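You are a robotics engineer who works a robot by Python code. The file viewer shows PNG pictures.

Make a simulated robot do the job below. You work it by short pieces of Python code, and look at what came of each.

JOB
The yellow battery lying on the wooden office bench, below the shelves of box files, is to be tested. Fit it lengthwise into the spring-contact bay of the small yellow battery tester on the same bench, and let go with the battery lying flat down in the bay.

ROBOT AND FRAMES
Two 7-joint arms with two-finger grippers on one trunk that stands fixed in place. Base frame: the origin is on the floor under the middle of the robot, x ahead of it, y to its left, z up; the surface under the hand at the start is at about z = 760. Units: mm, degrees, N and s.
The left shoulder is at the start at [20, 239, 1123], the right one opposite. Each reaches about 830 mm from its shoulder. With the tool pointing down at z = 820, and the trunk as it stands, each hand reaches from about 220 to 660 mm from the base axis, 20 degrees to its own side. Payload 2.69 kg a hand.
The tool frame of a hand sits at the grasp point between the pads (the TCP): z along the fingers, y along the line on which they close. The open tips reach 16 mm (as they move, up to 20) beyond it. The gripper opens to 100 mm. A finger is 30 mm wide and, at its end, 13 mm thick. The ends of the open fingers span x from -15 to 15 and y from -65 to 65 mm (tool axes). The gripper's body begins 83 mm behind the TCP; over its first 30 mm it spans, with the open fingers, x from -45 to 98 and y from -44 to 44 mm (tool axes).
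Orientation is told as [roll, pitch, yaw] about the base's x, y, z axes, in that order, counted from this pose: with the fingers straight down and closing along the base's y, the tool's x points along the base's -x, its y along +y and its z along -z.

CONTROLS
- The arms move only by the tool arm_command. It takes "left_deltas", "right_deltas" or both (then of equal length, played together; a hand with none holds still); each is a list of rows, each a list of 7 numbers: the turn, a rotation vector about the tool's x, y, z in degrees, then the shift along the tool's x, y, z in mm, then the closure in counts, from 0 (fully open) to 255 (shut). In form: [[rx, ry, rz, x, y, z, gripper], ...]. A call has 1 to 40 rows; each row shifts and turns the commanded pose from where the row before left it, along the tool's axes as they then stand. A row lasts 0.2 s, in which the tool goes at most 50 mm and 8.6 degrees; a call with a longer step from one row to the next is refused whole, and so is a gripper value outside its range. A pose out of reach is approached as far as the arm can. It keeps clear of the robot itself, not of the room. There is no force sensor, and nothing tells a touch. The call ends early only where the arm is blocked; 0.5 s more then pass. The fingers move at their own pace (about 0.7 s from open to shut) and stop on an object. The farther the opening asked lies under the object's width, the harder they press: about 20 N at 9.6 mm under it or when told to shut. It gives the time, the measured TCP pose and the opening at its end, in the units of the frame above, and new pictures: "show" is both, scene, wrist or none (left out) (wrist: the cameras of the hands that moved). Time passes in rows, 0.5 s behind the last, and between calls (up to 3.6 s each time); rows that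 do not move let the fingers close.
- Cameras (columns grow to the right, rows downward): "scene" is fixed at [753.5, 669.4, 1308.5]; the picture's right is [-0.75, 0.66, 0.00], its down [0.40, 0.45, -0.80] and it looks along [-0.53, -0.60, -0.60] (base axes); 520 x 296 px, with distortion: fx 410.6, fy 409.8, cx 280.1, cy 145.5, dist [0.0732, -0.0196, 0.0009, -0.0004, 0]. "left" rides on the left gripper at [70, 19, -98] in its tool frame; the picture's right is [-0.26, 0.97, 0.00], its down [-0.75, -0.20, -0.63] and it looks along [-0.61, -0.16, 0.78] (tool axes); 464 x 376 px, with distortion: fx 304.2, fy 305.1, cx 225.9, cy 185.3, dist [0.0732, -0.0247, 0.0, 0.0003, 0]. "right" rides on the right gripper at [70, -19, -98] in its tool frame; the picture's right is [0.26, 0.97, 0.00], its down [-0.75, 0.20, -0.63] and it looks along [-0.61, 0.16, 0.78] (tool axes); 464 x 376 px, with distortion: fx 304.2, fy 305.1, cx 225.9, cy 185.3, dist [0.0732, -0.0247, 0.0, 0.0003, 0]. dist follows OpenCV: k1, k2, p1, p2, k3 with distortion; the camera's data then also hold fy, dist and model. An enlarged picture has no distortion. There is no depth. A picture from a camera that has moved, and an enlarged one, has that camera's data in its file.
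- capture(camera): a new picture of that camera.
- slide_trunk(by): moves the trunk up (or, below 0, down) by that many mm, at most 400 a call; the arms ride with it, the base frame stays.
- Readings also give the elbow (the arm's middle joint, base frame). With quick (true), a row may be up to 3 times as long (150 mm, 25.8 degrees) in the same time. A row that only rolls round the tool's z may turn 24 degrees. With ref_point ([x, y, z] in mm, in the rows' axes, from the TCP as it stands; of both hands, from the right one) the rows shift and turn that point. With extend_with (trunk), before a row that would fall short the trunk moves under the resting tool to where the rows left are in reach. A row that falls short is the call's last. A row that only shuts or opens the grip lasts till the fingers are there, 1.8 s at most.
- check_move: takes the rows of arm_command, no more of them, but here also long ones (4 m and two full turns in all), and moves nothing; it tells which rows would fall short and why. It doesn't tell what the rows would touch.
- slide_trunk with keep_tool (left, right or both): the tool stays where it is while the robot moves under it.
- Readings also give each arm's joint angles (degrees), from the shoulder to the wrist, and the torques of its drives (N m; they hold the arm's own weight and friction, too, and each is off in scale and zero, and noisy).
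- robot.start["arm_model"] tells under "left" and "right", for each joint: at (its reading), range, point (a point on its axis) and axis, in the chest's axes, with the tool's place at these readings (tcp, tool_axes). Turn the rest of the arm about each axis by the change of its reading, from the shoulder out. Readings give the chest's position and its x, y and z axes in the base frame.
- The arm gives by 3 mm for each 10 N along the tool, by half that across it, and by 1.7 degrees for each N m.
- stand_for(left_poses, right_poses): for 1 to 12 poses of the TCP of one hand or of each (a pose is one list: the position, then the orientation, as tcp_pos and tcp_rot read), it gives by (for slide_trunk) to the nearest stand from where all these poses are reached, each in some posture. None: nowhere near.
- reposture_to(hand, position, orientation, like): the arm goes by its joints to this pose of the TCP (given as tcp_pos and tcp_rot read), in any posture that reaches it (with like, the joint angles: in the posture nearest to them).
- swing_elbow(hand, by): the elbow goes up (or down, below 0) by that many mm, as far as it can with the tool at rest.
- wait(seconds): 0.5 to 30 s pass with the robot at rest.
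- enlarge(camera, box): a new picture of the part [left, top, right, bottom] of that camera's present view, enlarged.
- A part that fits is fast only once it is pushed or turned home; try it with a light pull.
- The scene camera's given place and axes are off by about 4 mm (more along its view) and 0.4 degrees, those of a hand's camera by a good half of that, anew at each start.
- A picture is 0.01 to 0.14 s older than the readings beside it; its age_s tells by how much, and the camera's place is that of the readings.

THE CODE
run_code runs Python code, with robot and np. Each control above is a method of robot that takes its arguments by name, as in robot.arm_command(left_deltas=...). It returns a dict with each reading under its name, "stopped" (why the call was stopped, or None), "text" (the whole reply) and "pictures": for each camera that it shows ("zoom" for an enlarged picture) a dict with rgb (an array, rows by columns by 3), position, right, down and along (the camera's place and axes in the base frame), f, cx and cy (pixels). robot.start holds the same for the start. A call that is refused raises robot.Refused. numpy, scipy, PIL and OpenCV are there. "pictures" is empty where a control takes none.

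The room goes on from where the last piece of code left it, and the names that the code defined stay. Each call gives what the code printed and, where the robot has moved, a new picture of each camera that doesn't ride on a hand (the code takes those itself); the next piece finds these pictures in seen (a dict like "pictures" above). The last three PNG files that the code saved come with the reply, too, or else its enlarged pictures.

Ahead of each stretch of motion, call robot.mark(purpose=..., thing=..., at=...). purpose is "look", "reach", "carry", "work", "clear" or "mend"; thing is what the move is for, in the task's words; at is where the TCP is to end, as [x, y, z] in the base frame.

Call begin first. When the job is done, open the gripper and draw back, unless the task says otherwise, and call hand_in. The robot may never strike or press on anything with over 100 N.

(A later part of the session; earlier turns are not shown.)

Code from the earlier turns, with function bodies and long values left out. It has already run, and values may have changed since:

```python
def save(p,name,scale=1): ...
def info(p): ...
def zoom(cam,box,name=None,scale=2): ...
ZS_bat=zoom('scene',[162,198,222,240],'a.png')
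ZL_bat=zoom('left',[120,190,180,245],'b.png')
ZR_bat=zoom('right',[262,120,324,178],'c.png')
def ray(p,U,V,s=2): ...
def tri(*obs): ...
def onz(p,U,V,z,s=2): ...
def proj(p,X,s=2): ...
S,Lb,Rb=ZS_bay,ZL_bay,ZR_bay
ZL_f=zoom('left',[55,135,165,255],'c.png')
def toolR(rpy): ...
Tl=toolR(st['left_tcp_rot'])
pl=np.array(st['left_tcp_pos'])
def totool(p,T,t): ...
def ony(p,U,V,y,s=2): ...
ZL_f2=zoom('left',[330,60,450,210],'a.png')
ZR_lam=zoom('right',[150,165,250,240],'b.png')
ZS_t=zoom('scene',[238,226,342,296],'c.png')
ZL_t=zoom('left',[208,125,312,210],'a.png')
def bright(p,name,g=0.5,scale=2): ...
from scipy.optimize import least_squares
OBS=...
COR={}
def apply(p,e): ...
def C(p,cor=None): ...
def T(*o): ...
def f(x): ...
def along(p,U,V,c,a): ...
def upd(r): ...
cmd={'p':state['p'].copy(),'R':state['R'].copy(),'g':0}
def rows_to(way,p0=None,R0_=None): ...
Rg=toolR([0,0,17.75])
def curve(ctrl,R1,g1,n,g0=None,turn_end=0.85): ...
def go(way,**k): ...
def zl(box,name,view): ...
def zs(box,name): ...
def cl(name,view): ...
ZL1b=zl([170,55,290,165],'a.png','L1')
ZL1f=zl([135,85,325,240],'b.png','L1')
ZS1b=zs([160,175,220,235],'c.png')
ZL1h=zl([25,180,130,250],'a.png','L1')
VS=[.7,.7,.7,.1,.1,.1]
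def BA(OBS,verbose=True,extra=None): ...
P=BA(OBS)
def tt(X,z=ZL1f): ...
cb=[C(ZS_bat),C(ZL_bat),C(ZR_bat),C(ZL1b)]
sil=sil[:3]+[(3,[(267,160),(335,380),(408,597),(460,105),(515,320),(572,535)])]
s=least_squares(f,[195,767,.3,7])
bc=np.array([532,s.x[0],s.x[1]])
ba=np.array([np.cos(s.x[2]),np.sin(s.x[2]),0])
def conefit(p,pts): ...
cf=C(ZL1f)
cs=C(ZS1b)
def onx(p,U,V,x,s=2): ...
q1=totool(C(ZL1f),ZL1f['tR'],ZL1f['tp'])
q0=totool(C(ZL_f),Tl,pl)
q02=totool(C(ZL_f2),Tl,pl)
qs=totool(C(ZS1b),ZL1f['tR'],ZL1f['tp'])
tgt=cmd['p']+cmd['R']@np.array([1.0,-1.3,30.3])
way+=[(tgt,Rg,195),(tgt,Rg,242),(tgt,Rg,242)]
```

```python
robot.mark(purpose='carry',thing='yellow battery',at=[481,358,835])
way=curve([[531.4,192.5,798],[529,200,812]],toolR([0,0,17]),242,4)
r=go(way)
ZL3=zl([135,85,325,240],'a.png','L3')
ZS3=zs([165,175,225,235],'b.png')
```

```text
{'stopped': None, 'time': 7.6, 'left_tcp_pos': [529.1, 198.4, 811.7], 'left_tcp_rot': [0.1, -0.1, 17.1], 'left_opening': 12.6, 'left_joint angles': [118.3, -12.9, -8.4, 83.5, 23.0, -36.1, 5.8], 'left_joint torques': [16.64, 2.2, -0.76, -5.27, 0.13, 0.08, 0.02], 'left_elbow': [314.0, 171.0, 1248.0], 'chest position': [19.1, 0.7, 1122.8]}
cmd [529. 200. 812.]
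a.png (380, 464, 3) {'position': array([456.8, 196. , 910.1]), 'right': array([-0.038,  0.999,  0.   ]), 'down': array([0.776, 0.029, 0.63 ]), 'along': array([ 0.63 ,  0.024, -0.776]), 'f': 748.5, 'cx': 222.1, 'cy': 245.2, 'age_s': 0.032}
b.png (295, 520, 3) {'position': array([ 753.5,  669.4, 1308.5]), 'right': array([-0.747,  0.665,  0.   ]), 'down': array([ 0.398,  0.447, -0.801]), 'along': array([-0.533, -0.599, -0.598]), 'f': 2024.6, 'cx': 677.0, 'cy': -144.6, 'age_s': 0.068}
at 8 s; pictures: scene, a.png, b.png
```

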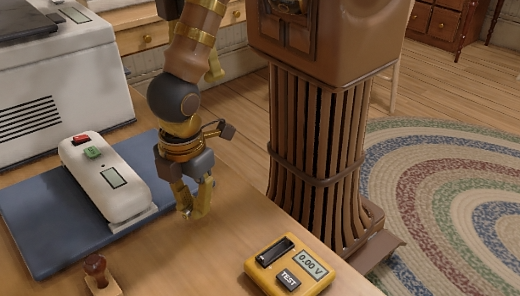

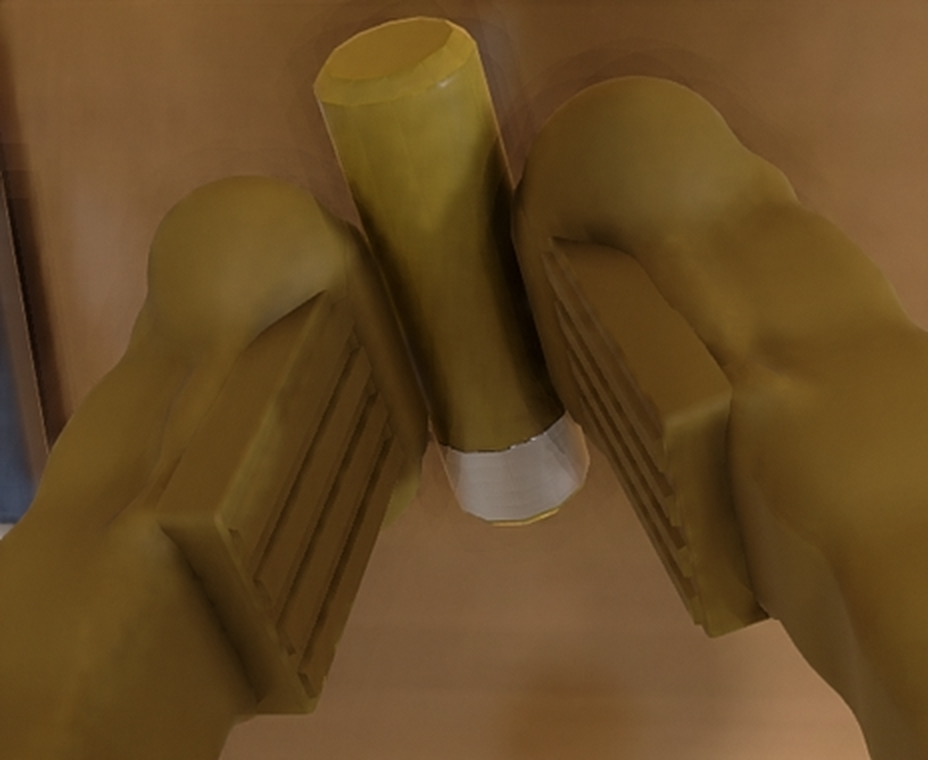

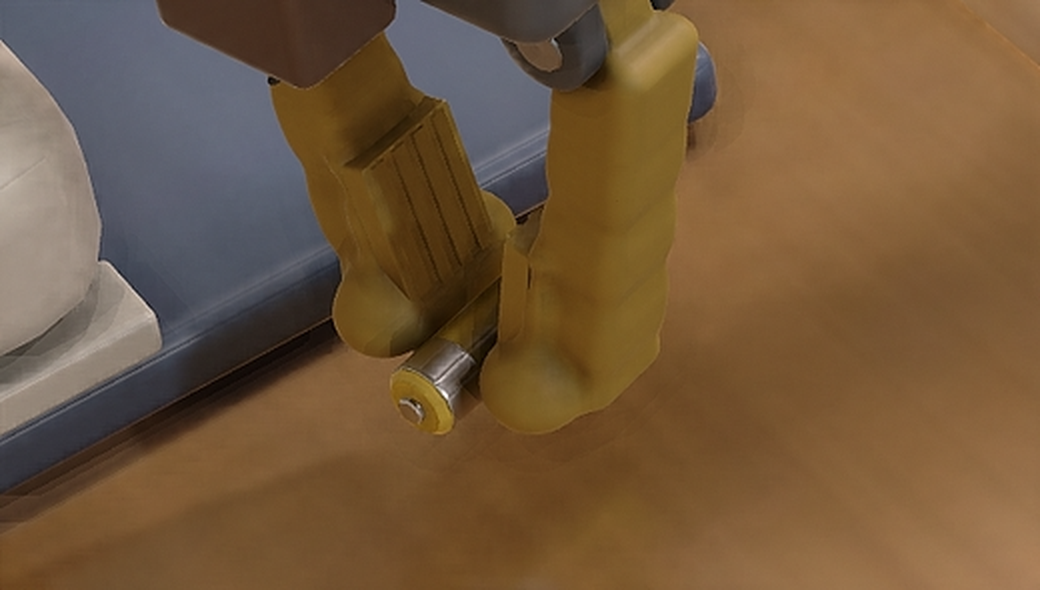

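```python
robot.mark(purpose='carry',thing='yellow battery',at=[481.3,357.8,827])
Rb0=toolR([0,0,0])
way=curve([[520,230,855],[481.3,350,860],[481.3,357.8,827]],Rb0,242,10)
print(np.abs(np.array(rows_to(way))).max(0))
r=go(way)
ZL4=zl([130,20,330,230],'a.png','L4')
ZS4=zs([240,212,310,276],'b.png')
L4=cl('c.png','L4')
```

```text
[  0.      0.      2.672   4.973  23.847   9.044 242.   ]
{'stopped': None, 'time': 10.0, 'left_tcp_pos': [481.4, 357.6, 827.3], 'left_tcp_rot': [0.1, -0.1, -0.1], 'left_opening': 12.6, 'left_joint angles': [124.9, 8.5, -12.5, 94.3, 11.4, -29.6, -23.9], 'left_joint torques': [14.52, -1.03, 0.23, -5.32, 0.19, 0.27, 0.04], 'left_elbow': [297.8, 294.0, 1281.8], 'chest position': [19.1, 0.7, 1122.9]}
cmd [481.3 357.8 827. ]
a.png (380, 464, 3) {'position': array([410.9, 377.1, 926.1]), 'right': array([0.258, 0.966, 0.004]), 'down': array([ 0.748, -0.203,  0.632]), 'along': array([ 0.611, -0.16 , -0.775]), 'f': 560.8, 'cx': 224.6, 'cy': 298.2, 'age_s': 0.053}
b.png (295, 520, 3) {'position': array([ 753.5,  669.4, 1308.5]), 'right': array([-0.747,  0.665,  0.   ]), 'down': array([ 0.398,  0.447, -0.801]), 'along': array([-0.533, -0.599, -0.598]), 'f': 1914.0, 'cx': 283.5, 'cy': -309.6, 'age_s': 0.054}
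at 10 s; pictures: scene, a.png, b.png, c.png
```

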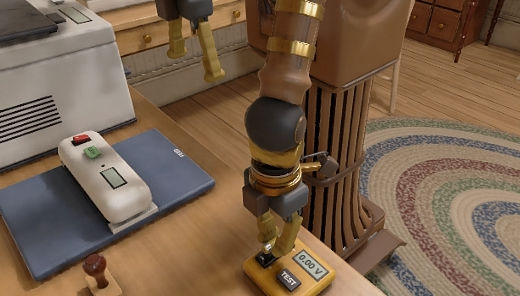

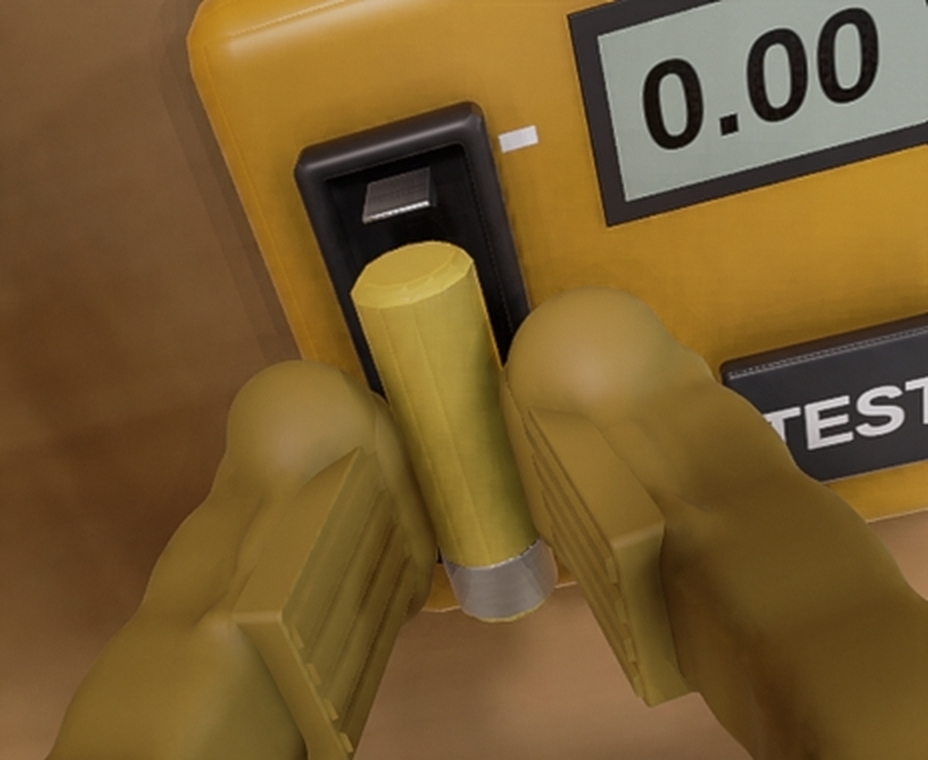

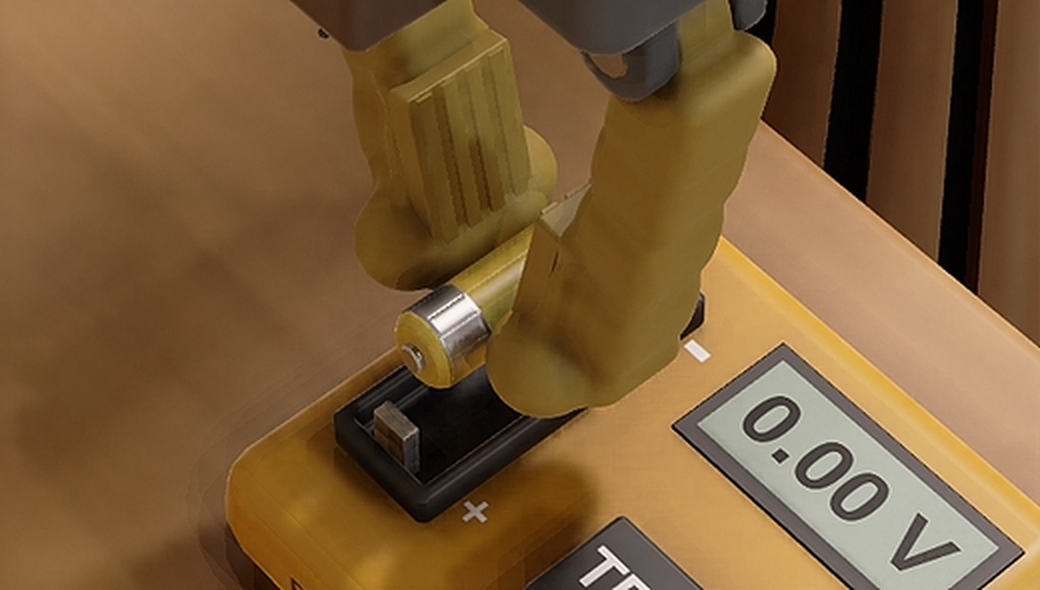

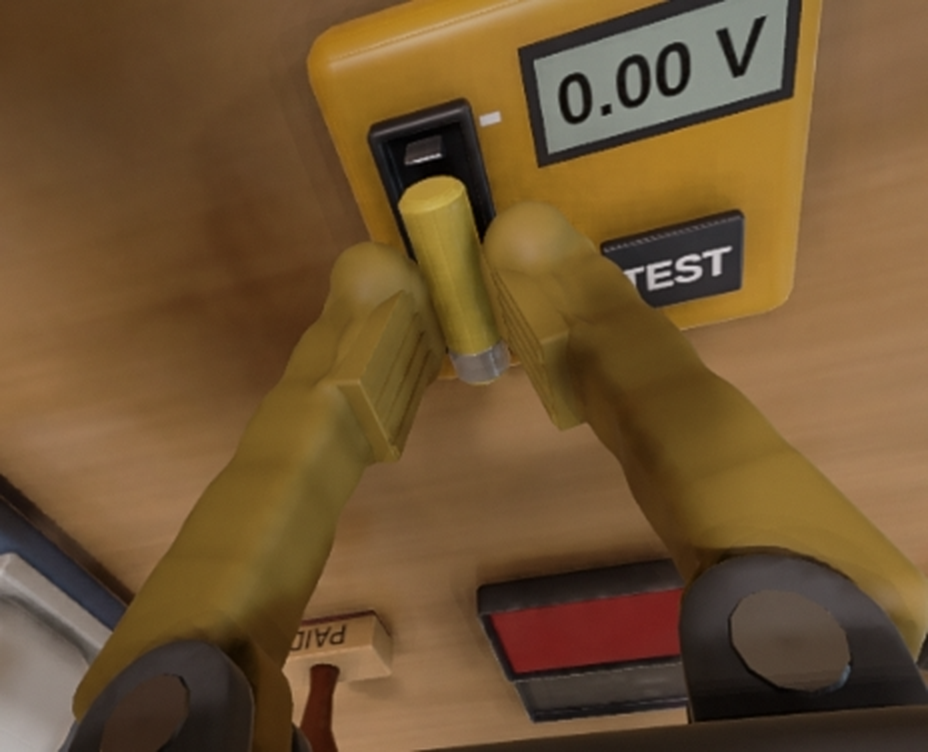

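```python
ZL4a=zl([178,42,258,112],'a.png','L4')
ZS4a=zs([250,240,292,274],'b.png')
ZL4d=zl([235,0,410,160],'c.png','L4')
```

```text
a.png (380, 464, 3) {'position': array([410.9, 377.1, 926.1]), 'right': array([0.258, 0.966, 0.004]), 'down': array([ 0.748, -0.203,  0.632]), 'along': array([ 0.611, -0.16 , -0.775]), 'f': 1698.4, 'cx': 275.6, 'cy': 786.0, 'age_s': 0.053}
b.png (295, 520, 3) {'position': array([ 753.5,  669.4, 1308.5]), 'right': array([-0.747,  0.665,  0.   ]), 'down': array([ 0.398,  0.447, -0.801]), 'along': array([-0.533, -0.599, -0.598]), 'f': 3624.9, 'cx': 340.1, 'cy': -832.3, 'age_s': 0.054}
c.png (380, 464, 3) {'position': array([410.9, 377.1, 926.1]), 'right': array([0.258, 0.966, 0.004]), 'down': array([ 0.748, -0.203,  0.632]), 'along': array([ 0.611, -0.16 , -0.775]), 'f': 741.6, 'cx': 1.8, 'cy': 440.3, 'age_s': 0.053}
at 10 s; pictures: a.png, b.png, c.png
```

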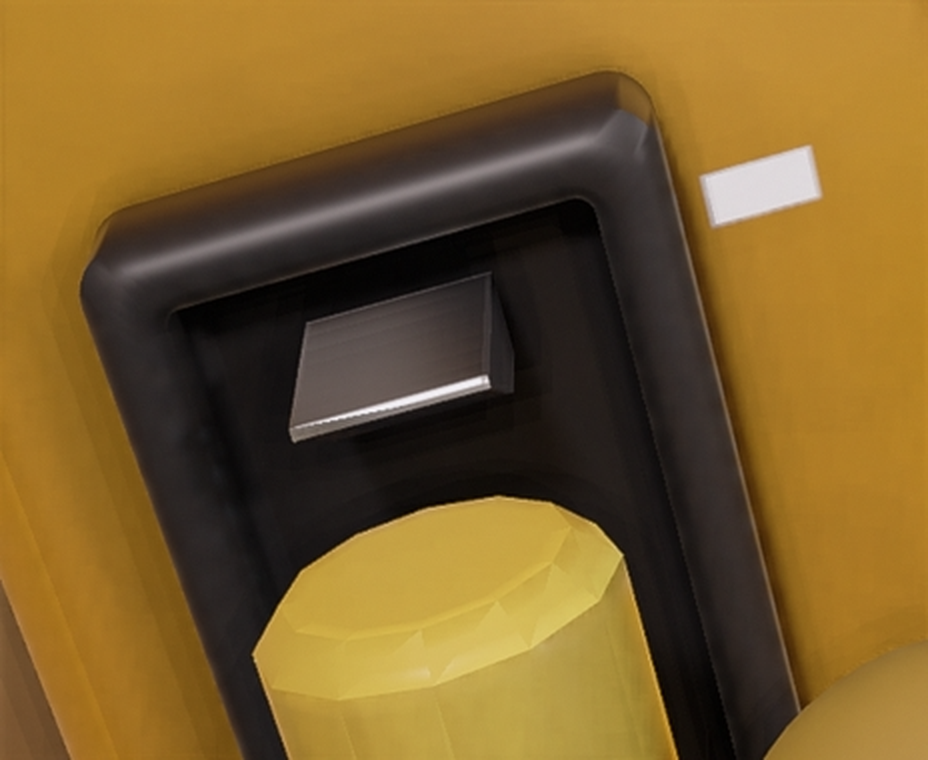

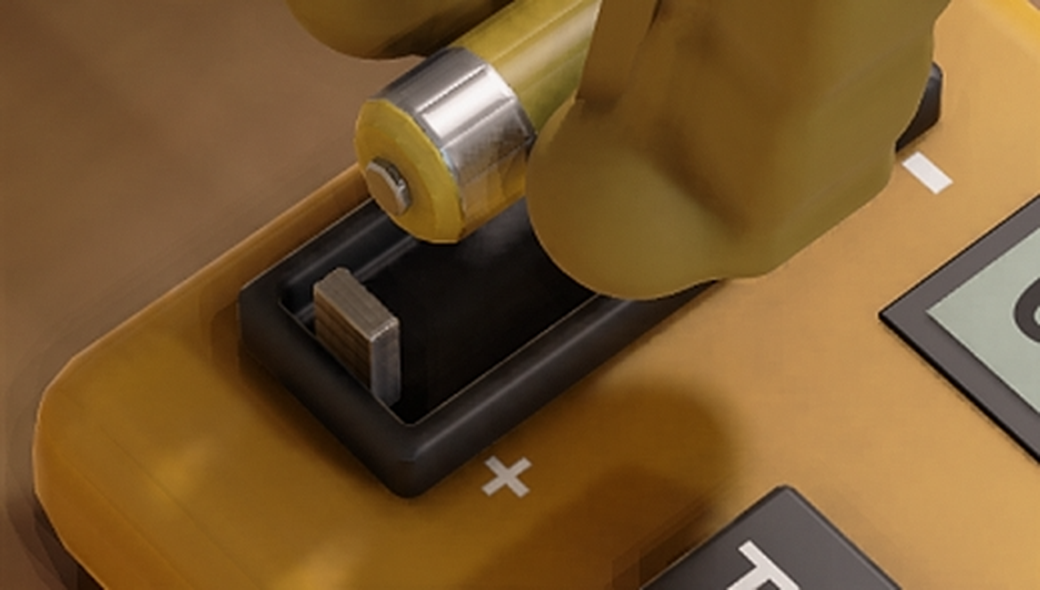

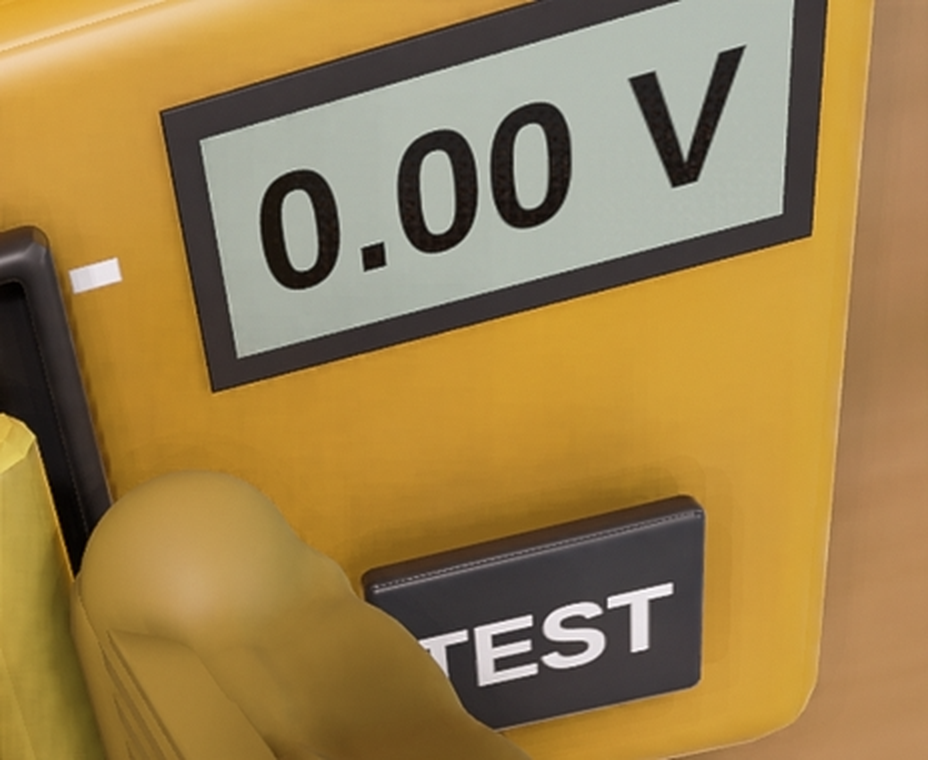

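```python
OBS['minus']+=[(ZL4a,761,186),(ZS4a,927,173)]
OBS['plus']+=[(ZS4a,506.5,477)]
OBS['d1']+=[(ZL4d,160,111)];OBS['d2']+=[(ZL4d,213,392)];OBS['d4']+=[(ZL4d,811,235)]
OBS['m1']+=[(ZL4a,292,435)];OBS['m2']+=[(ZL4a,489,383)]
OBS.update(qa=[(ZL4,283,613),(ZS4,503,38)],qb=[(ZL4,352,753),(ZS4,395,93)])
OBS.pop('qb')
P=BA(OBS,verbose=True)
def fitbat(sil,pts,x0,Lb_=48.75,rad=6.87):
    def f(x):
        c=x[:3];a=np.array([np.cos(x[3])*np.cos(x[4]),np.sin(x[3])*np.cos(x[4]),np.sin(x[4])]);r=[]
        for p,ps in sil:
            p=C(p)
            for u in ps:
                o,d=ray(p,*u);n=np.cross(a,d);n/=np.linalg.norm(n);r.append(abs((o-c)@n)-rad)
        for p,u,t in pts:
            o,d=ray(C(p),*u);r+=list(np.cross(c+a*t*Lb_/2-o,d)*2)
        return r
    s=least_squares(f,x0);x=s.x;a=np.array([np.cos(x[3])*np.cos(x[4]),np.sin(x[3])*np.cos(x[4]),np.sin(x[4])])
    print('centre',x[:3].round(2),'yaw,pitch',np.degrees(x[3:]).round(2),'minus',(x[:3]-a*Lb_/2).round(2),'nub',(x[:3]+a*Lb_/2).round(2),'res',np.round(s.fun,2));return x
x=fitbat([(ZL4a,[(262,680),(287,755),(627,570),(677,755)]),(ZL4,[(446,568),(457,598),(547,545),(554,568)]),(ZS4a,[(385,93),(450,47),(510,5),(485,224),(522,198)])],[(ZL4a,(427,568),-1),(ZS4a,(385,188),1)],[481,358,811,0,0])
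```

```text
S [ 2.062  2.317  0.63  -0.201  0.079 -0.29 ]
L [ 0.034  2.473 -2.195  0.032 -0.276  0.184]
R [-0.999 -0.607  1.644 -0.085 -0.106 -0.127]
L0 [ 0.009  0.225 -0.284  0.007 -0.047  0.011]
L1 [ 0.416  0.201  0.017 -0.008  0.022  0.011]
L4 [-0.418 -0.13   0.065  0.011 -0.027  0.017]
R0 [-0.187 -0.124  0.16  -0.024 -0.029 -0.034]
plus [505.2 373.5 785.3] [0.7, 0.1, 0.6]
minus [455.9 373.6 785.2] [0.8, 0.6, 0.2, 0.9]
d1 [443.7 382.2 785.3] [0.7, 0.7, 0.2]
d2 [469.8 382.2 785.3] [0.5, 1.2, 0.6]
d3 [443.8 438.2 785.2] [0.4, 0.3]
d4 [469.8 438.1 785.4] [0.9, 0.2, 0.5]
p1 [510.4 354.3 797.1] [1.6, 1.6, 2.1]
p2 [507.4 354.4 796.9] [0.2, 1.6, 1.9]
p3 [507.5 361.9 797.1] [1.6, 3.8, 1.8]
p4 [510.3 361.9 797.2] [0.6, 1.4, 0.9]
m1 [456.  354.2 799. ] [1.8, 0.1, 0.7, 0.6]
m2 [455.9 362.1 799.2] [0.4, 0.4, 0.2]
bm [509.9 185.8 766.3] [2.1, 1.3, 0.3]
l0 [611.3  49.3 840.6] [0.4, 0.3]
l1 [599.3  63.5 840.4] [0.7, 0.5]
l2 [599.3 119.3 840.4] [0.8, 0.4]
l3 [623.3 119.4 840.5] [1.5, 1.0]
l4 [623.4  63.4 840.5] [0.6, 0.4]
f1 [457.5  46.7 781.9] [1.5, 1.0, 0.8]
f2 [465.7  46.7 781.8] [1.0, 0.3, 0.3]
f3 [457.6  23.7 781.7] [1.1, 2.2, 0.5]
f4 [465.7  23.6 781.8] [1.5, 0.6, 0.6]
h1 [570.5 126.8 807.9] [1.0, 0.3]
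h2 [570.9 126.5 814.6] [0.5, 0.2]
h3 [571.1 105.6 814.5] [0.9, 0.3]
h4 [571.1 107.9 807.5] [0.3, 0.1]
pa [530.6 171.1 833. ] [0.0, 0.0]
pb [549.8 177.4 832.7] [0.2, 0.5]
qa [472.4 343.7 848.5] [1.3, 4.4]
centre [481.74 359.37 811.34] yaw,pitch [-0.43 -1.23] minus [457.37 359.55 811.86] nub [506.11 359.19 810.81] res [ 0.05  0.08  0.01  0.05  0.01 -0.07 -0.15 -0.03 -0.18 -0.1  -0.06  0.24
  0.25 -0.02 -0.06  0.   -0.28  0.12  0.07]
at 10 s; pictures: none, as the robot has not moved
```

```python
p0=cmd['p'].copy()
Rb1=toolR([0,0,0.2])
robot.mark(purpose='carry',thing='yellow battery into the tester bay',at=(p0+[0.4,-1.2,-16]).round(1).tolist())
way=[(p0+np.array(d),Rb1,242) for d in [(0,-0.8,-2),(0,-1.2,-5),(0,-1.2,-8),(0,-1.2,-11),(0.2,-1.2,-13.5),(0.4,-1.2,-15),(0.4,-1.2,-16)]]
r=go(way)
ZL5=zl([130,20,330,230],'a.png','L5')
ZS5a=zs([250,240,292,274],'b.png')
ZL5a=zl([178,62,258,132],'c.png','L5')
```

```text
{'stopped': None, 'time': 11.8, 'left_tcp_pos': [482.0, 357.6, 810.7], 'left_tcp_rot': [0.1, -0.2, -0.1], 'left_opening': 12.6, 'left_joint angles': [122.6, 8.8, -11.8, 93.5, 11.6, -28.1, -23.8], 'left_joint torques': [13.56, -0.88, 0.27, -4.52, 0.17, -0.07, 0.08], 'left_elbow': [303.0, 296.3, 1269.3], 'chest position': [19.1, 0.6, 1122.9]}
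cmd [481.7 356.6 811. ]
a.png (380, 464, 3) {'position': array([410.5, 375.7, 909.4]), 'right': array([0.258, 0.966, 0.002]), 'down': array([ 0.747, -0.201,  0.634]), 'along': array([ 0.613, -0.162, -0.774]), 'f': 560.8, 'cx': 224.6, 'cy': 298.2, 'age_s': 0.038}
b.png (295, 520, 3) {'position': array([ 753.5,  669.4, 1308.5]), 'right': array([-0.747,  0.665,  0.   ]), 'down': array([ 0.398,  0.447, -0.801]), 'along': array([-0.533, -0.599, -0.598]), 'f': 3624.9, 'cx': 340.1, 'cy': -832.3, 'age_s': 0.074}
c.png (380, 464, 3) {'position': array([410.5, 375.7, 909.4]), 'right': array([0.258, 0.966, 0.002]), 'down': array([ 0.747, -0.201,  0.634]), 'along': array([ 0.613, -0.162, -0.774]), 'f': 1684.5, 'cx': 275.2, 'cy': 673.2, 'age_s': 0.038}
at 12 s; pictures: scene, a.png, b.png, c.png
```

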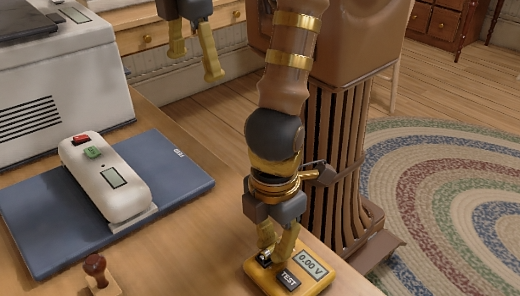

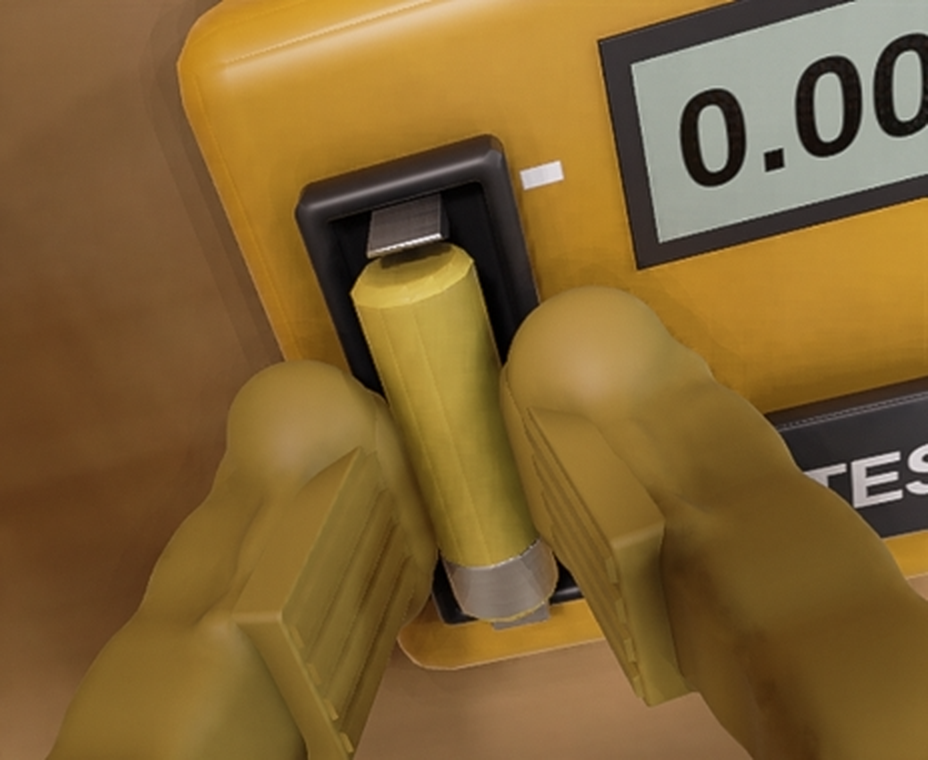

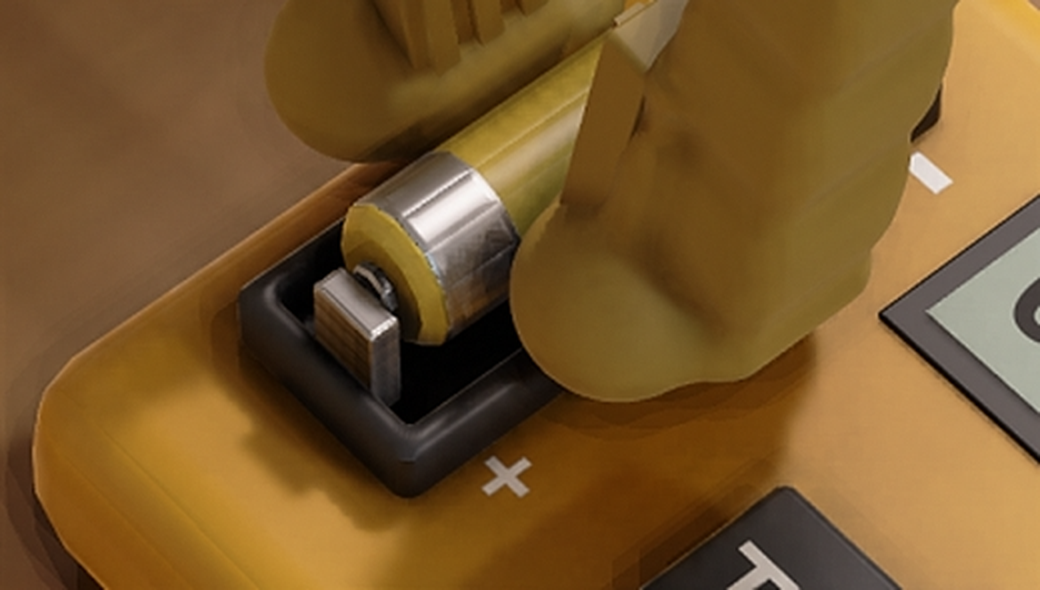

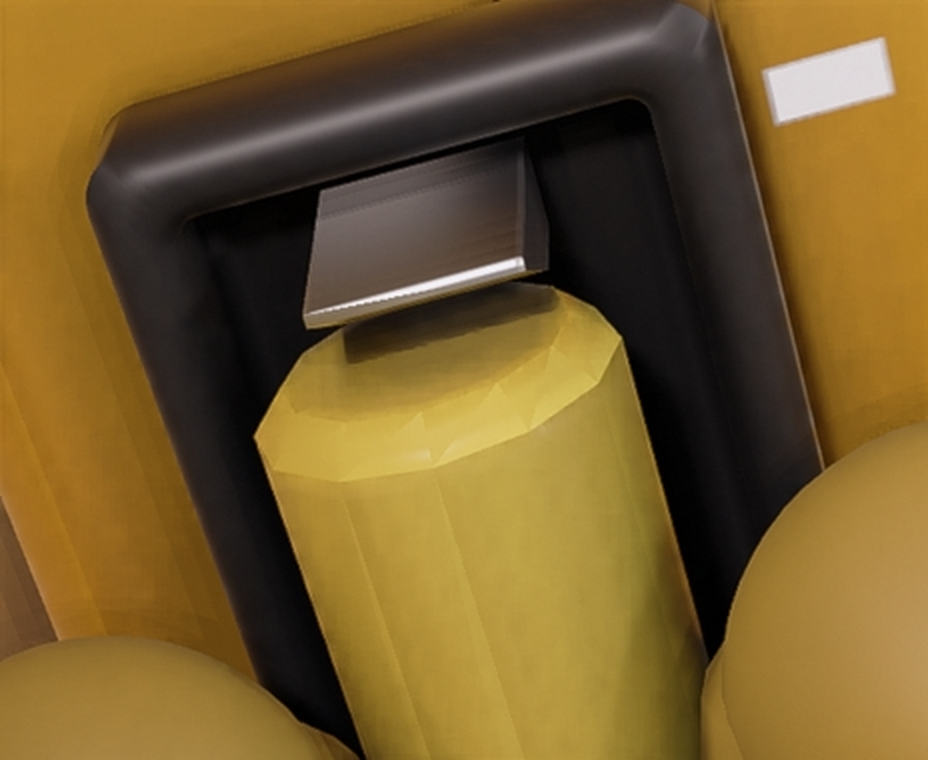

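```python
def resect(view,obs):
    def f(e):
        cor=dict(COR);cor[view]=e
        return np.concatenate([e/np.array(VS)]+[(proj(C(p,cor),P[n])[0]-[U,V])/1.0 for n,p,U,V in obs])
    s=least_squares(f,np.zeros(6));COR[view]=s.x;print(view,s.x,s.fun[6:].round(1))
resect('L5',[('minus',ZL5a,828.5,81.5),('d1',ZL5,598,41),('d2',ZL5,639,269)])
print('spring lip',onz(C(ZL5a),304,321,799),onz(C(ZL5a),524,264,799.2))
x=fitbat([(ZL5a,[(263,460),(362,755),(627,352),(703,655)]),(ZL5,[(446,568),(457,598),(547,545),(554,568)]),(ZS5a,[(372,197),(437,152),(590,45),(472,327),(508,300)])],[(ZL5a,(429,352),-1),(ZS5a,(372,292),1)],[481,358,795,0,0])
# floor height from the spring's foot and post's foot
print('spring foot',onx(C(ZL4a),305,322,455.6),onx(C(ZL4a),491,273,455.6), ony(C(S),692,237,362.1))
print('tips',[ony(C(ZS5a),*u,y).round(1) for u,y in [((610,402),372),((360,162),345)]])
```

```text
L5 [-0.572  0.658 -0.137 -0.037 -0.048  0.03 ] [ 0.2 -0.2  0.2 -0.5 -1.1  1.4]
spring lip [454.363 354.178 799.   ] [454.355 362.191 799.2  ]
centre [482.02 357.47 795.81] yaw,pitch [-0.46 -1.06] minus [457.65 357.66 796.26] nub [506.39 357.27 795.36] res [ 0.06  0.14  0.03 -0.1  -0.02 -0.1  -0.15 -0.03 -0.11 -0.13 -0.08  0.3
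  0.21  0.03 -0.08  0.02 -0.26  0.12  0.05]
spring foot [455.6   354.114 787.22 ] [455.6   362.142 787.606] [459.077 362.1   787.684]
tips [array([492.1, 372. , 782.6]), array([497.7, 345. , 794.4])]
at 12 s; pictures: none, as the robot has not moved
```

```python
p0=cmd['p'].copy()
robot.mark(purpose='carry',thing='yellow battery into the tester bay',at=(p0+[0.5,0.5,-3.5]).round(1).tolist())
way=[(p0+np.array(d),Rb1,242) for d in [(0.3,0.3,-1.3),(0.5,0.5,-2.6),(0.5,0.5,-3.5)]]
r=go(way)
ZL6=zl([130,20,330,230],'a.png','L6')
ZS6a=zs([250,240,292,274],'b.png')
ZL6a=zl([178,62,258,132],'c.png','L6')
```

```text
{'stopped': None, 'time': 12.6, 'left_tcp_pos': [479.7, 357.5, 810.7], 'left_tcp_rot': [0.1, 0.0, 0.0], 'left_opening': 12.6, 'left_joint angles': [122.3, 8.8, -11.8, 93.0, 11.5, -28.5, -23.6], 'left_joint torques': [11.93, -0.55, 0.52, -5.04, 0.22, 0.54, 0.07], 'left_elbow': [303.0, 293.4, 1270.4], 'chest position': [17.7, 0.0, 1123.1]}
cmd [482.2 357.1 807.5]
a.png (380, 464, 3) {'position': array([411.6, 374.7, 909.2]), 'right': array([0.258, 0.966, 0.003]), 'down': array([ 0.75 , -0.202,  0.63 ]), 'along': array([ 0.61 , -0.161, -0.776]), 'f': 560.8, 'cx': 224.6, 'cy': 298.2, 'age_s': 0.023}
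b.png (295, 520, 3) {'position': array([ 753.5,  669.4, 1308.5]), 'right': array([-0.747,  0.665,  0.   ]), 'down': array([ 0.398,  0.447, -0.801]), 'along': array([-0.533, -0.599, -0.598]), 'f': 3624.9, 'cx': 340.1, 'cy': -832.3, 'age_s': 0.058}
c.png (380, 464, 3) {'position': array([411.6, 374.7, 909.2]), 'right': array([0.258, 0.966, 0.003]), 'down': array([ 0.75 , -0.202,  0.63 ]), 'along': array([ 0.61 , -0.161, -0.776]), 'f': 1684.5, 'cx': 275.2, 'cy': 673.2, 'age_s': 0.023}
at 13 s; pictures: scene, a.png, b.png, c.png
```

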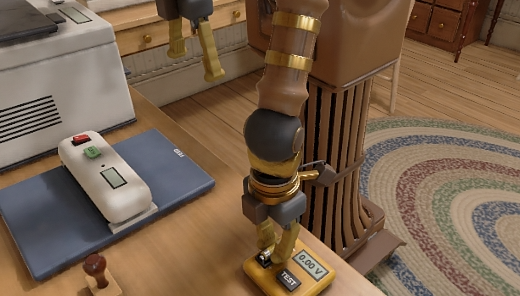

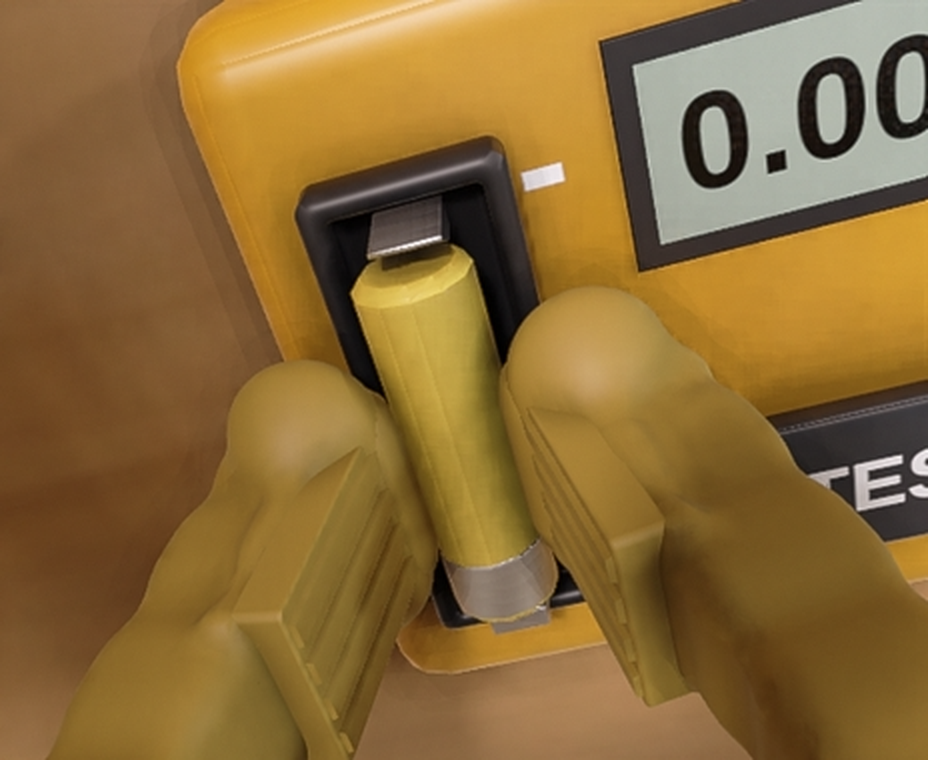

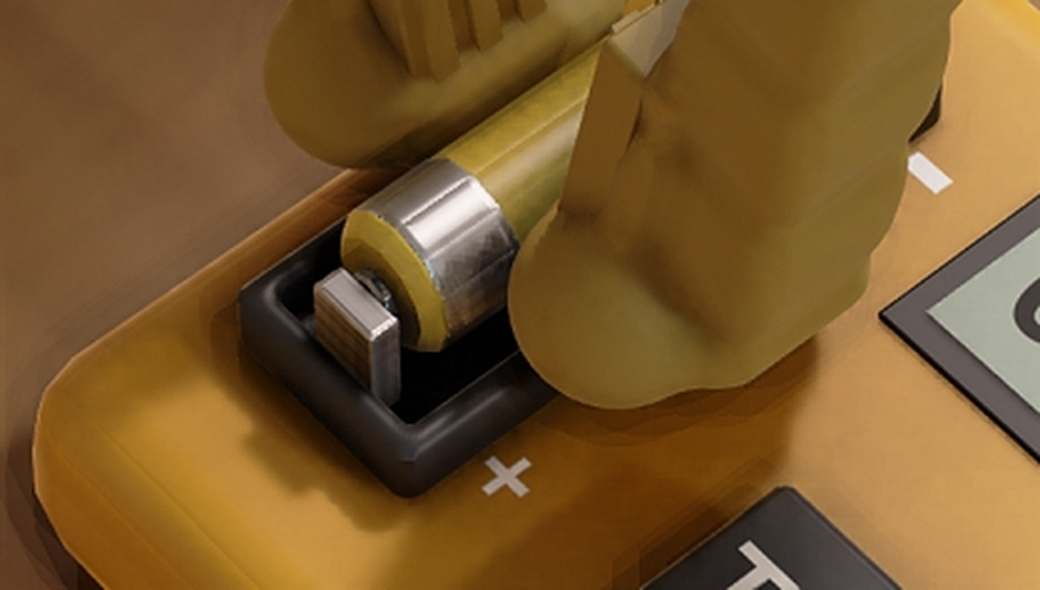

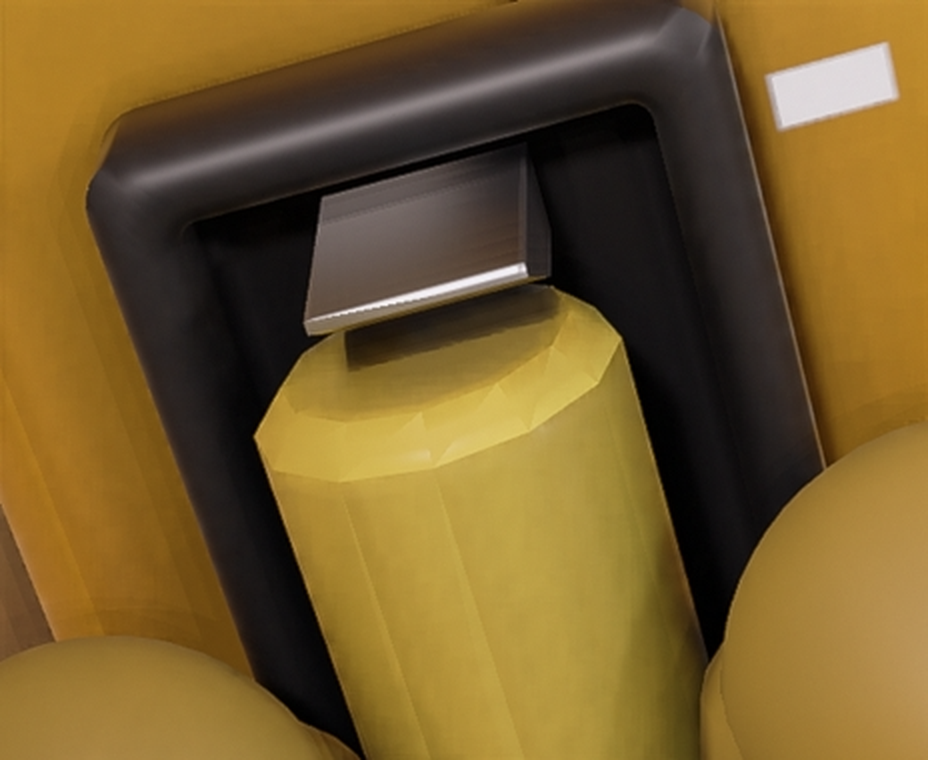

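```python
resect('L6',[('minus',ZL6a,832.5,86.5),('d1',ZL6,600,42),('d2',ZL6,640,271)])
x=fitbat([(ZL6a,[(263,460),(362,755),(627,352),(703,655)]),(ZL6,[(446,568),(457,598),(547,545),(554,568)]),(ZS6a,[(371,204),(436,159),(590,51),(472,334),(508,307)])],[(ZL6a,(429,353),-1),(ZS6a,(371,299),1)],[481,358,795,0,0])
print('button',T((ZS_t,484,357),(ZL_t,518,522)),T((ZS_t,399,426),(ZL_t,539,617)))
```

```text
L6 [-0.121  0.014 -0.477 -0.003 -0.014  0.023] [ 0.2 -0.3 -0.1 -0.4 -0.5  1.4]
centre [482.07 357.34 794.95] yaw,pitch [-0.45 -1.59] minus [457.71 357.53 795.63] nub [506.44 357.15 794.28] res [ 0.06  0.16  0.03 -0.11  0.02 -0.06 -0.16 -0.04 -0.11 -0.16 -0.19  0.37
  0.3  -0.   -0.13  0.02 -0.31  0.17  0.04]
button (array([491.732, 393.818, 792.043]), array([0.21, 0.21])) (array([511.888, 393.835, 791.351]), array([0.208, 0.208]))
at 13 s; pictures: none, as the robot has not moved
```

```python
p0=cmd['p'].copy()
robot.mark(purpose='clear',thing='yellow battery',at=(p0+[0,0,28]).round(1).tolist())
way=[(p0+np.array(d),Rb1,g) for d,g in [((0,0,1.8),242),((0,0,2.4),196),((0,0,2.8),196),((0,0,3.5),196),((0,0,9),196),((0,0,19),196),((0,0,28),196)]]
r=go(way)
ZL7=zl([130,0,330,210],'a.png','L7')
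ZS7=zs([245,228,305,272],'b.png')
ZL7a=zl([170,30,260,110],'c.png','L7')
```

```text
{'stopped': None, 'time': 14.9, 'left_tcp_pos': [481.8, 356.3, 835.8], 'left_tcp_rot': [0.0, 0.1, 0.0], 'left_opening': 22.7, 'left_joint angles': [126.0, 8.2, -12.6, 94.3, 11.0, -30.9, -23.3], 'left_joint torques': [15.28, -1.06, 0.06, -5.13, 0.17, 0.11, 0.0], 'left_elbow': [294.8, 291.7, 1284.9], 'chest position': [19.4, -0.9, 1121.6]}
cmd [482.2 357.1 835.5]
a.png (380, 464, 3) {'position': array([411. , 376. , 934.4]), 'right': array([0.258, 0.966, 0.003]), 'down': array([ 0.751, -0.202,  0.629]), 'along': array([ 0.608, -0.16 , -0.777]), 'f': 563.5, 'cx': 224.5, 'cy': 334.5, 'age_s': 0.043}
b.png (295, 520, 3) {'position': array([ 753.5,  669.4, 1308.5]), 'right': array([-0.747,  0.665,  0.   ]), 'down': array([ 0.398,  0.447, -0.801]), 'along': array([-0.533, -0.599, -0.598]), 'f': 2792.8, 'cx': 294.4, 'cy': -560.3, 'age_s': 0.045}
c.png (380, 464, 3) {'position': array([411. , 376. , 934.4]), 'right': array([0.258, 0.966, 0.003]), 'down': array([ 0.751, -0.202,  0.629]), 'along': array([ 0.608, -0.16 , -0.777]), 'f': 1488.6, 'cx': 284.8, 'cy': 745.0, 'age_s': 0.043}
at 15 s; pictures: scene, a.png, b.png, c.png
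```

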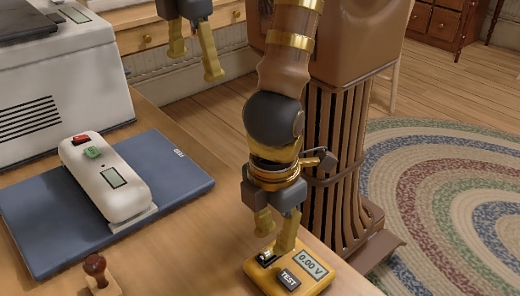

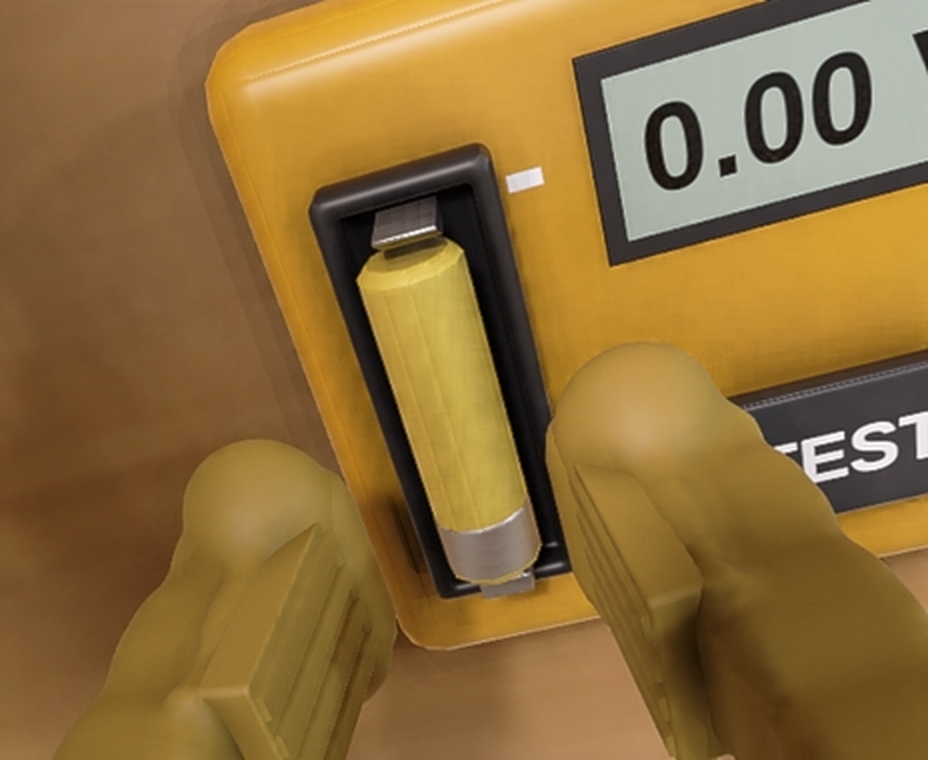

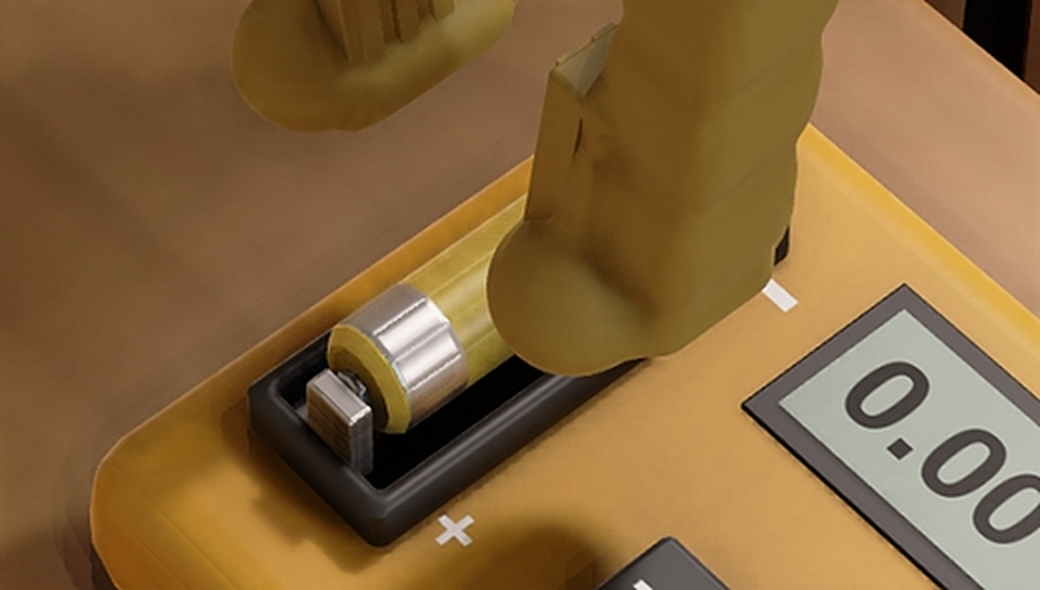

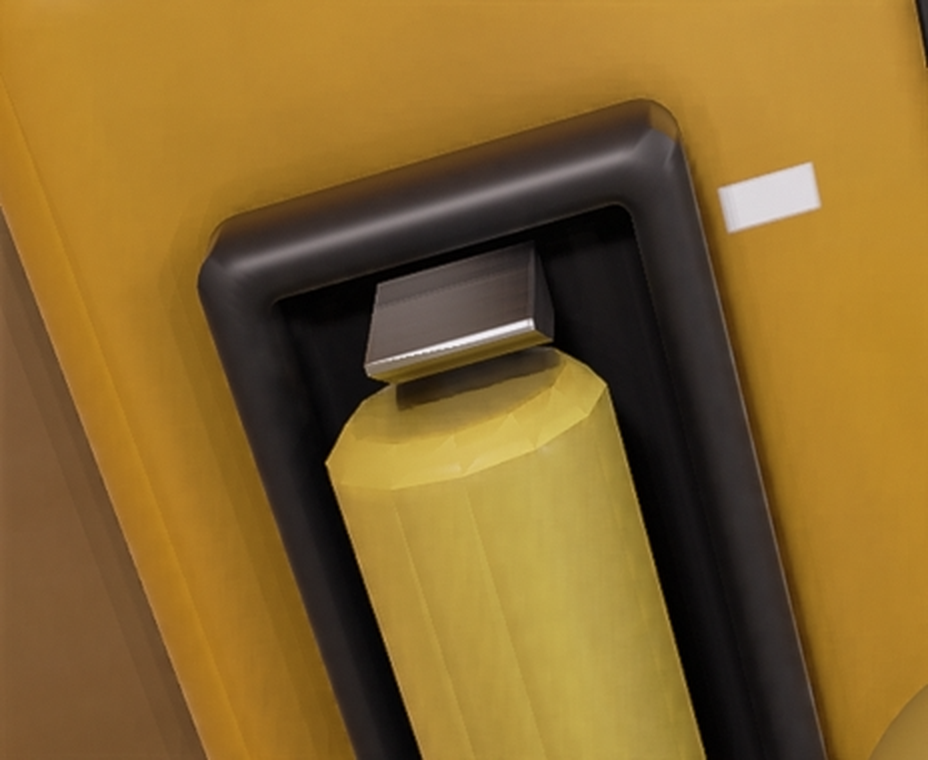

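```python
resect('L7',[('minus',ZL7a,769.5,197),('d1',ZL7,573,58),('d2',ZL7,611,266)])
print('lip',onz(C(ZL7a),366,371,799),onz(C(ZL7a),535,325,799.2))
x=fitbat([(ZL7a,[(336,490),(421,755),(612,400),(703,755)]),(ZL7,[(439,528),(453,565),(529,506),(540,542)]),(ZS7,[(350,317),(398,285),(520,200),(425,417),(467,387),(510,357)])],[(ZL7a,(466,398),-1),(ZS7,(349,392),1)],[481,358,795,0,0])
print('on bench, same method')
x=fitbat([(ZL1b,[(267,160),(335,380),(408,597),(460,105),(515,320),(572,535)]),(ZS_bat,[(415,314),(500,230),(495,389),(580,309)])],[(ZL1b,(351,92),-1),(ZS_bat,(385,417),1)],[532,193,766,.3,0])
print('on bench, gripped')
COR['L2']=np.zeros(6)
ZL7b=zl([195,115,275,175],'a.png','L7')
ZS7a=zs([250,240,292,274],'b.png')
bright(ZL4a,'c.png',0.4)
```

```text
L7 [-0.405  0.866  0.591 -0.06  -0.029  0.004] [ 0.4 -0.2 -0.5  0.2 -0.7  0.6]
lip [454.507 354.094 799.   ] [454.509 362.165 799.2  ]
centre [482.52 357.48 795.1 ] yaw,pitch [-0.2   0.08] minus [458.14 357.57 795.07] nub [506.89 357.4  795.14] res [ 0.23  0.26 -0.09 -0.13  0.01 -0.29 -0.21  0.03 -0.06 -0.13  0.    0.09
  0.05  0.07  0.23 -0.04  0.08 -0.13  0.07  0.02]
on bench, same method
centre [533.31 193.34 765.7 ] yaw,pitch [18.22  1.02] minus [510.16 185.72 765.27] nub [556.46 200.96 766.14] res [ 0.05  0.31  0.17  0.1  -0.07 -0.1  -0.23  0.1   0.08  0.33  0.07 -0.15
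  0.03 -0.04  0.14 -0.11]
on bench, gripped
a.png (380, 464, 3) {'position': array([411. , 376. , 934.4]), 'right': array([0.258, 0.966, 0.003]), 'down': array([ 0.751, -0.202,  0.629]), 'along': array([ 0.608, -0.16 , -0.777]), 'f': 1767.0, 'cx': 179.4, 'cy': 422.5, 'age_s': 0.043}
b.png (295, 520, 3) {'position': array([ 753.5,  669.4, 1308.5]), 'right': array([-0.747,  0.665,  0.   ]), 'down': array([ 0.398,  0.447, -0.801]), 'along': array([-0.533, -0.599, -0.598]), 'f': 3624.9, 'cx': 340.1, 'cy': -832.3, 'age_s': 0.045}
at 15 s; pictures: a.png, b.png, c.png
```

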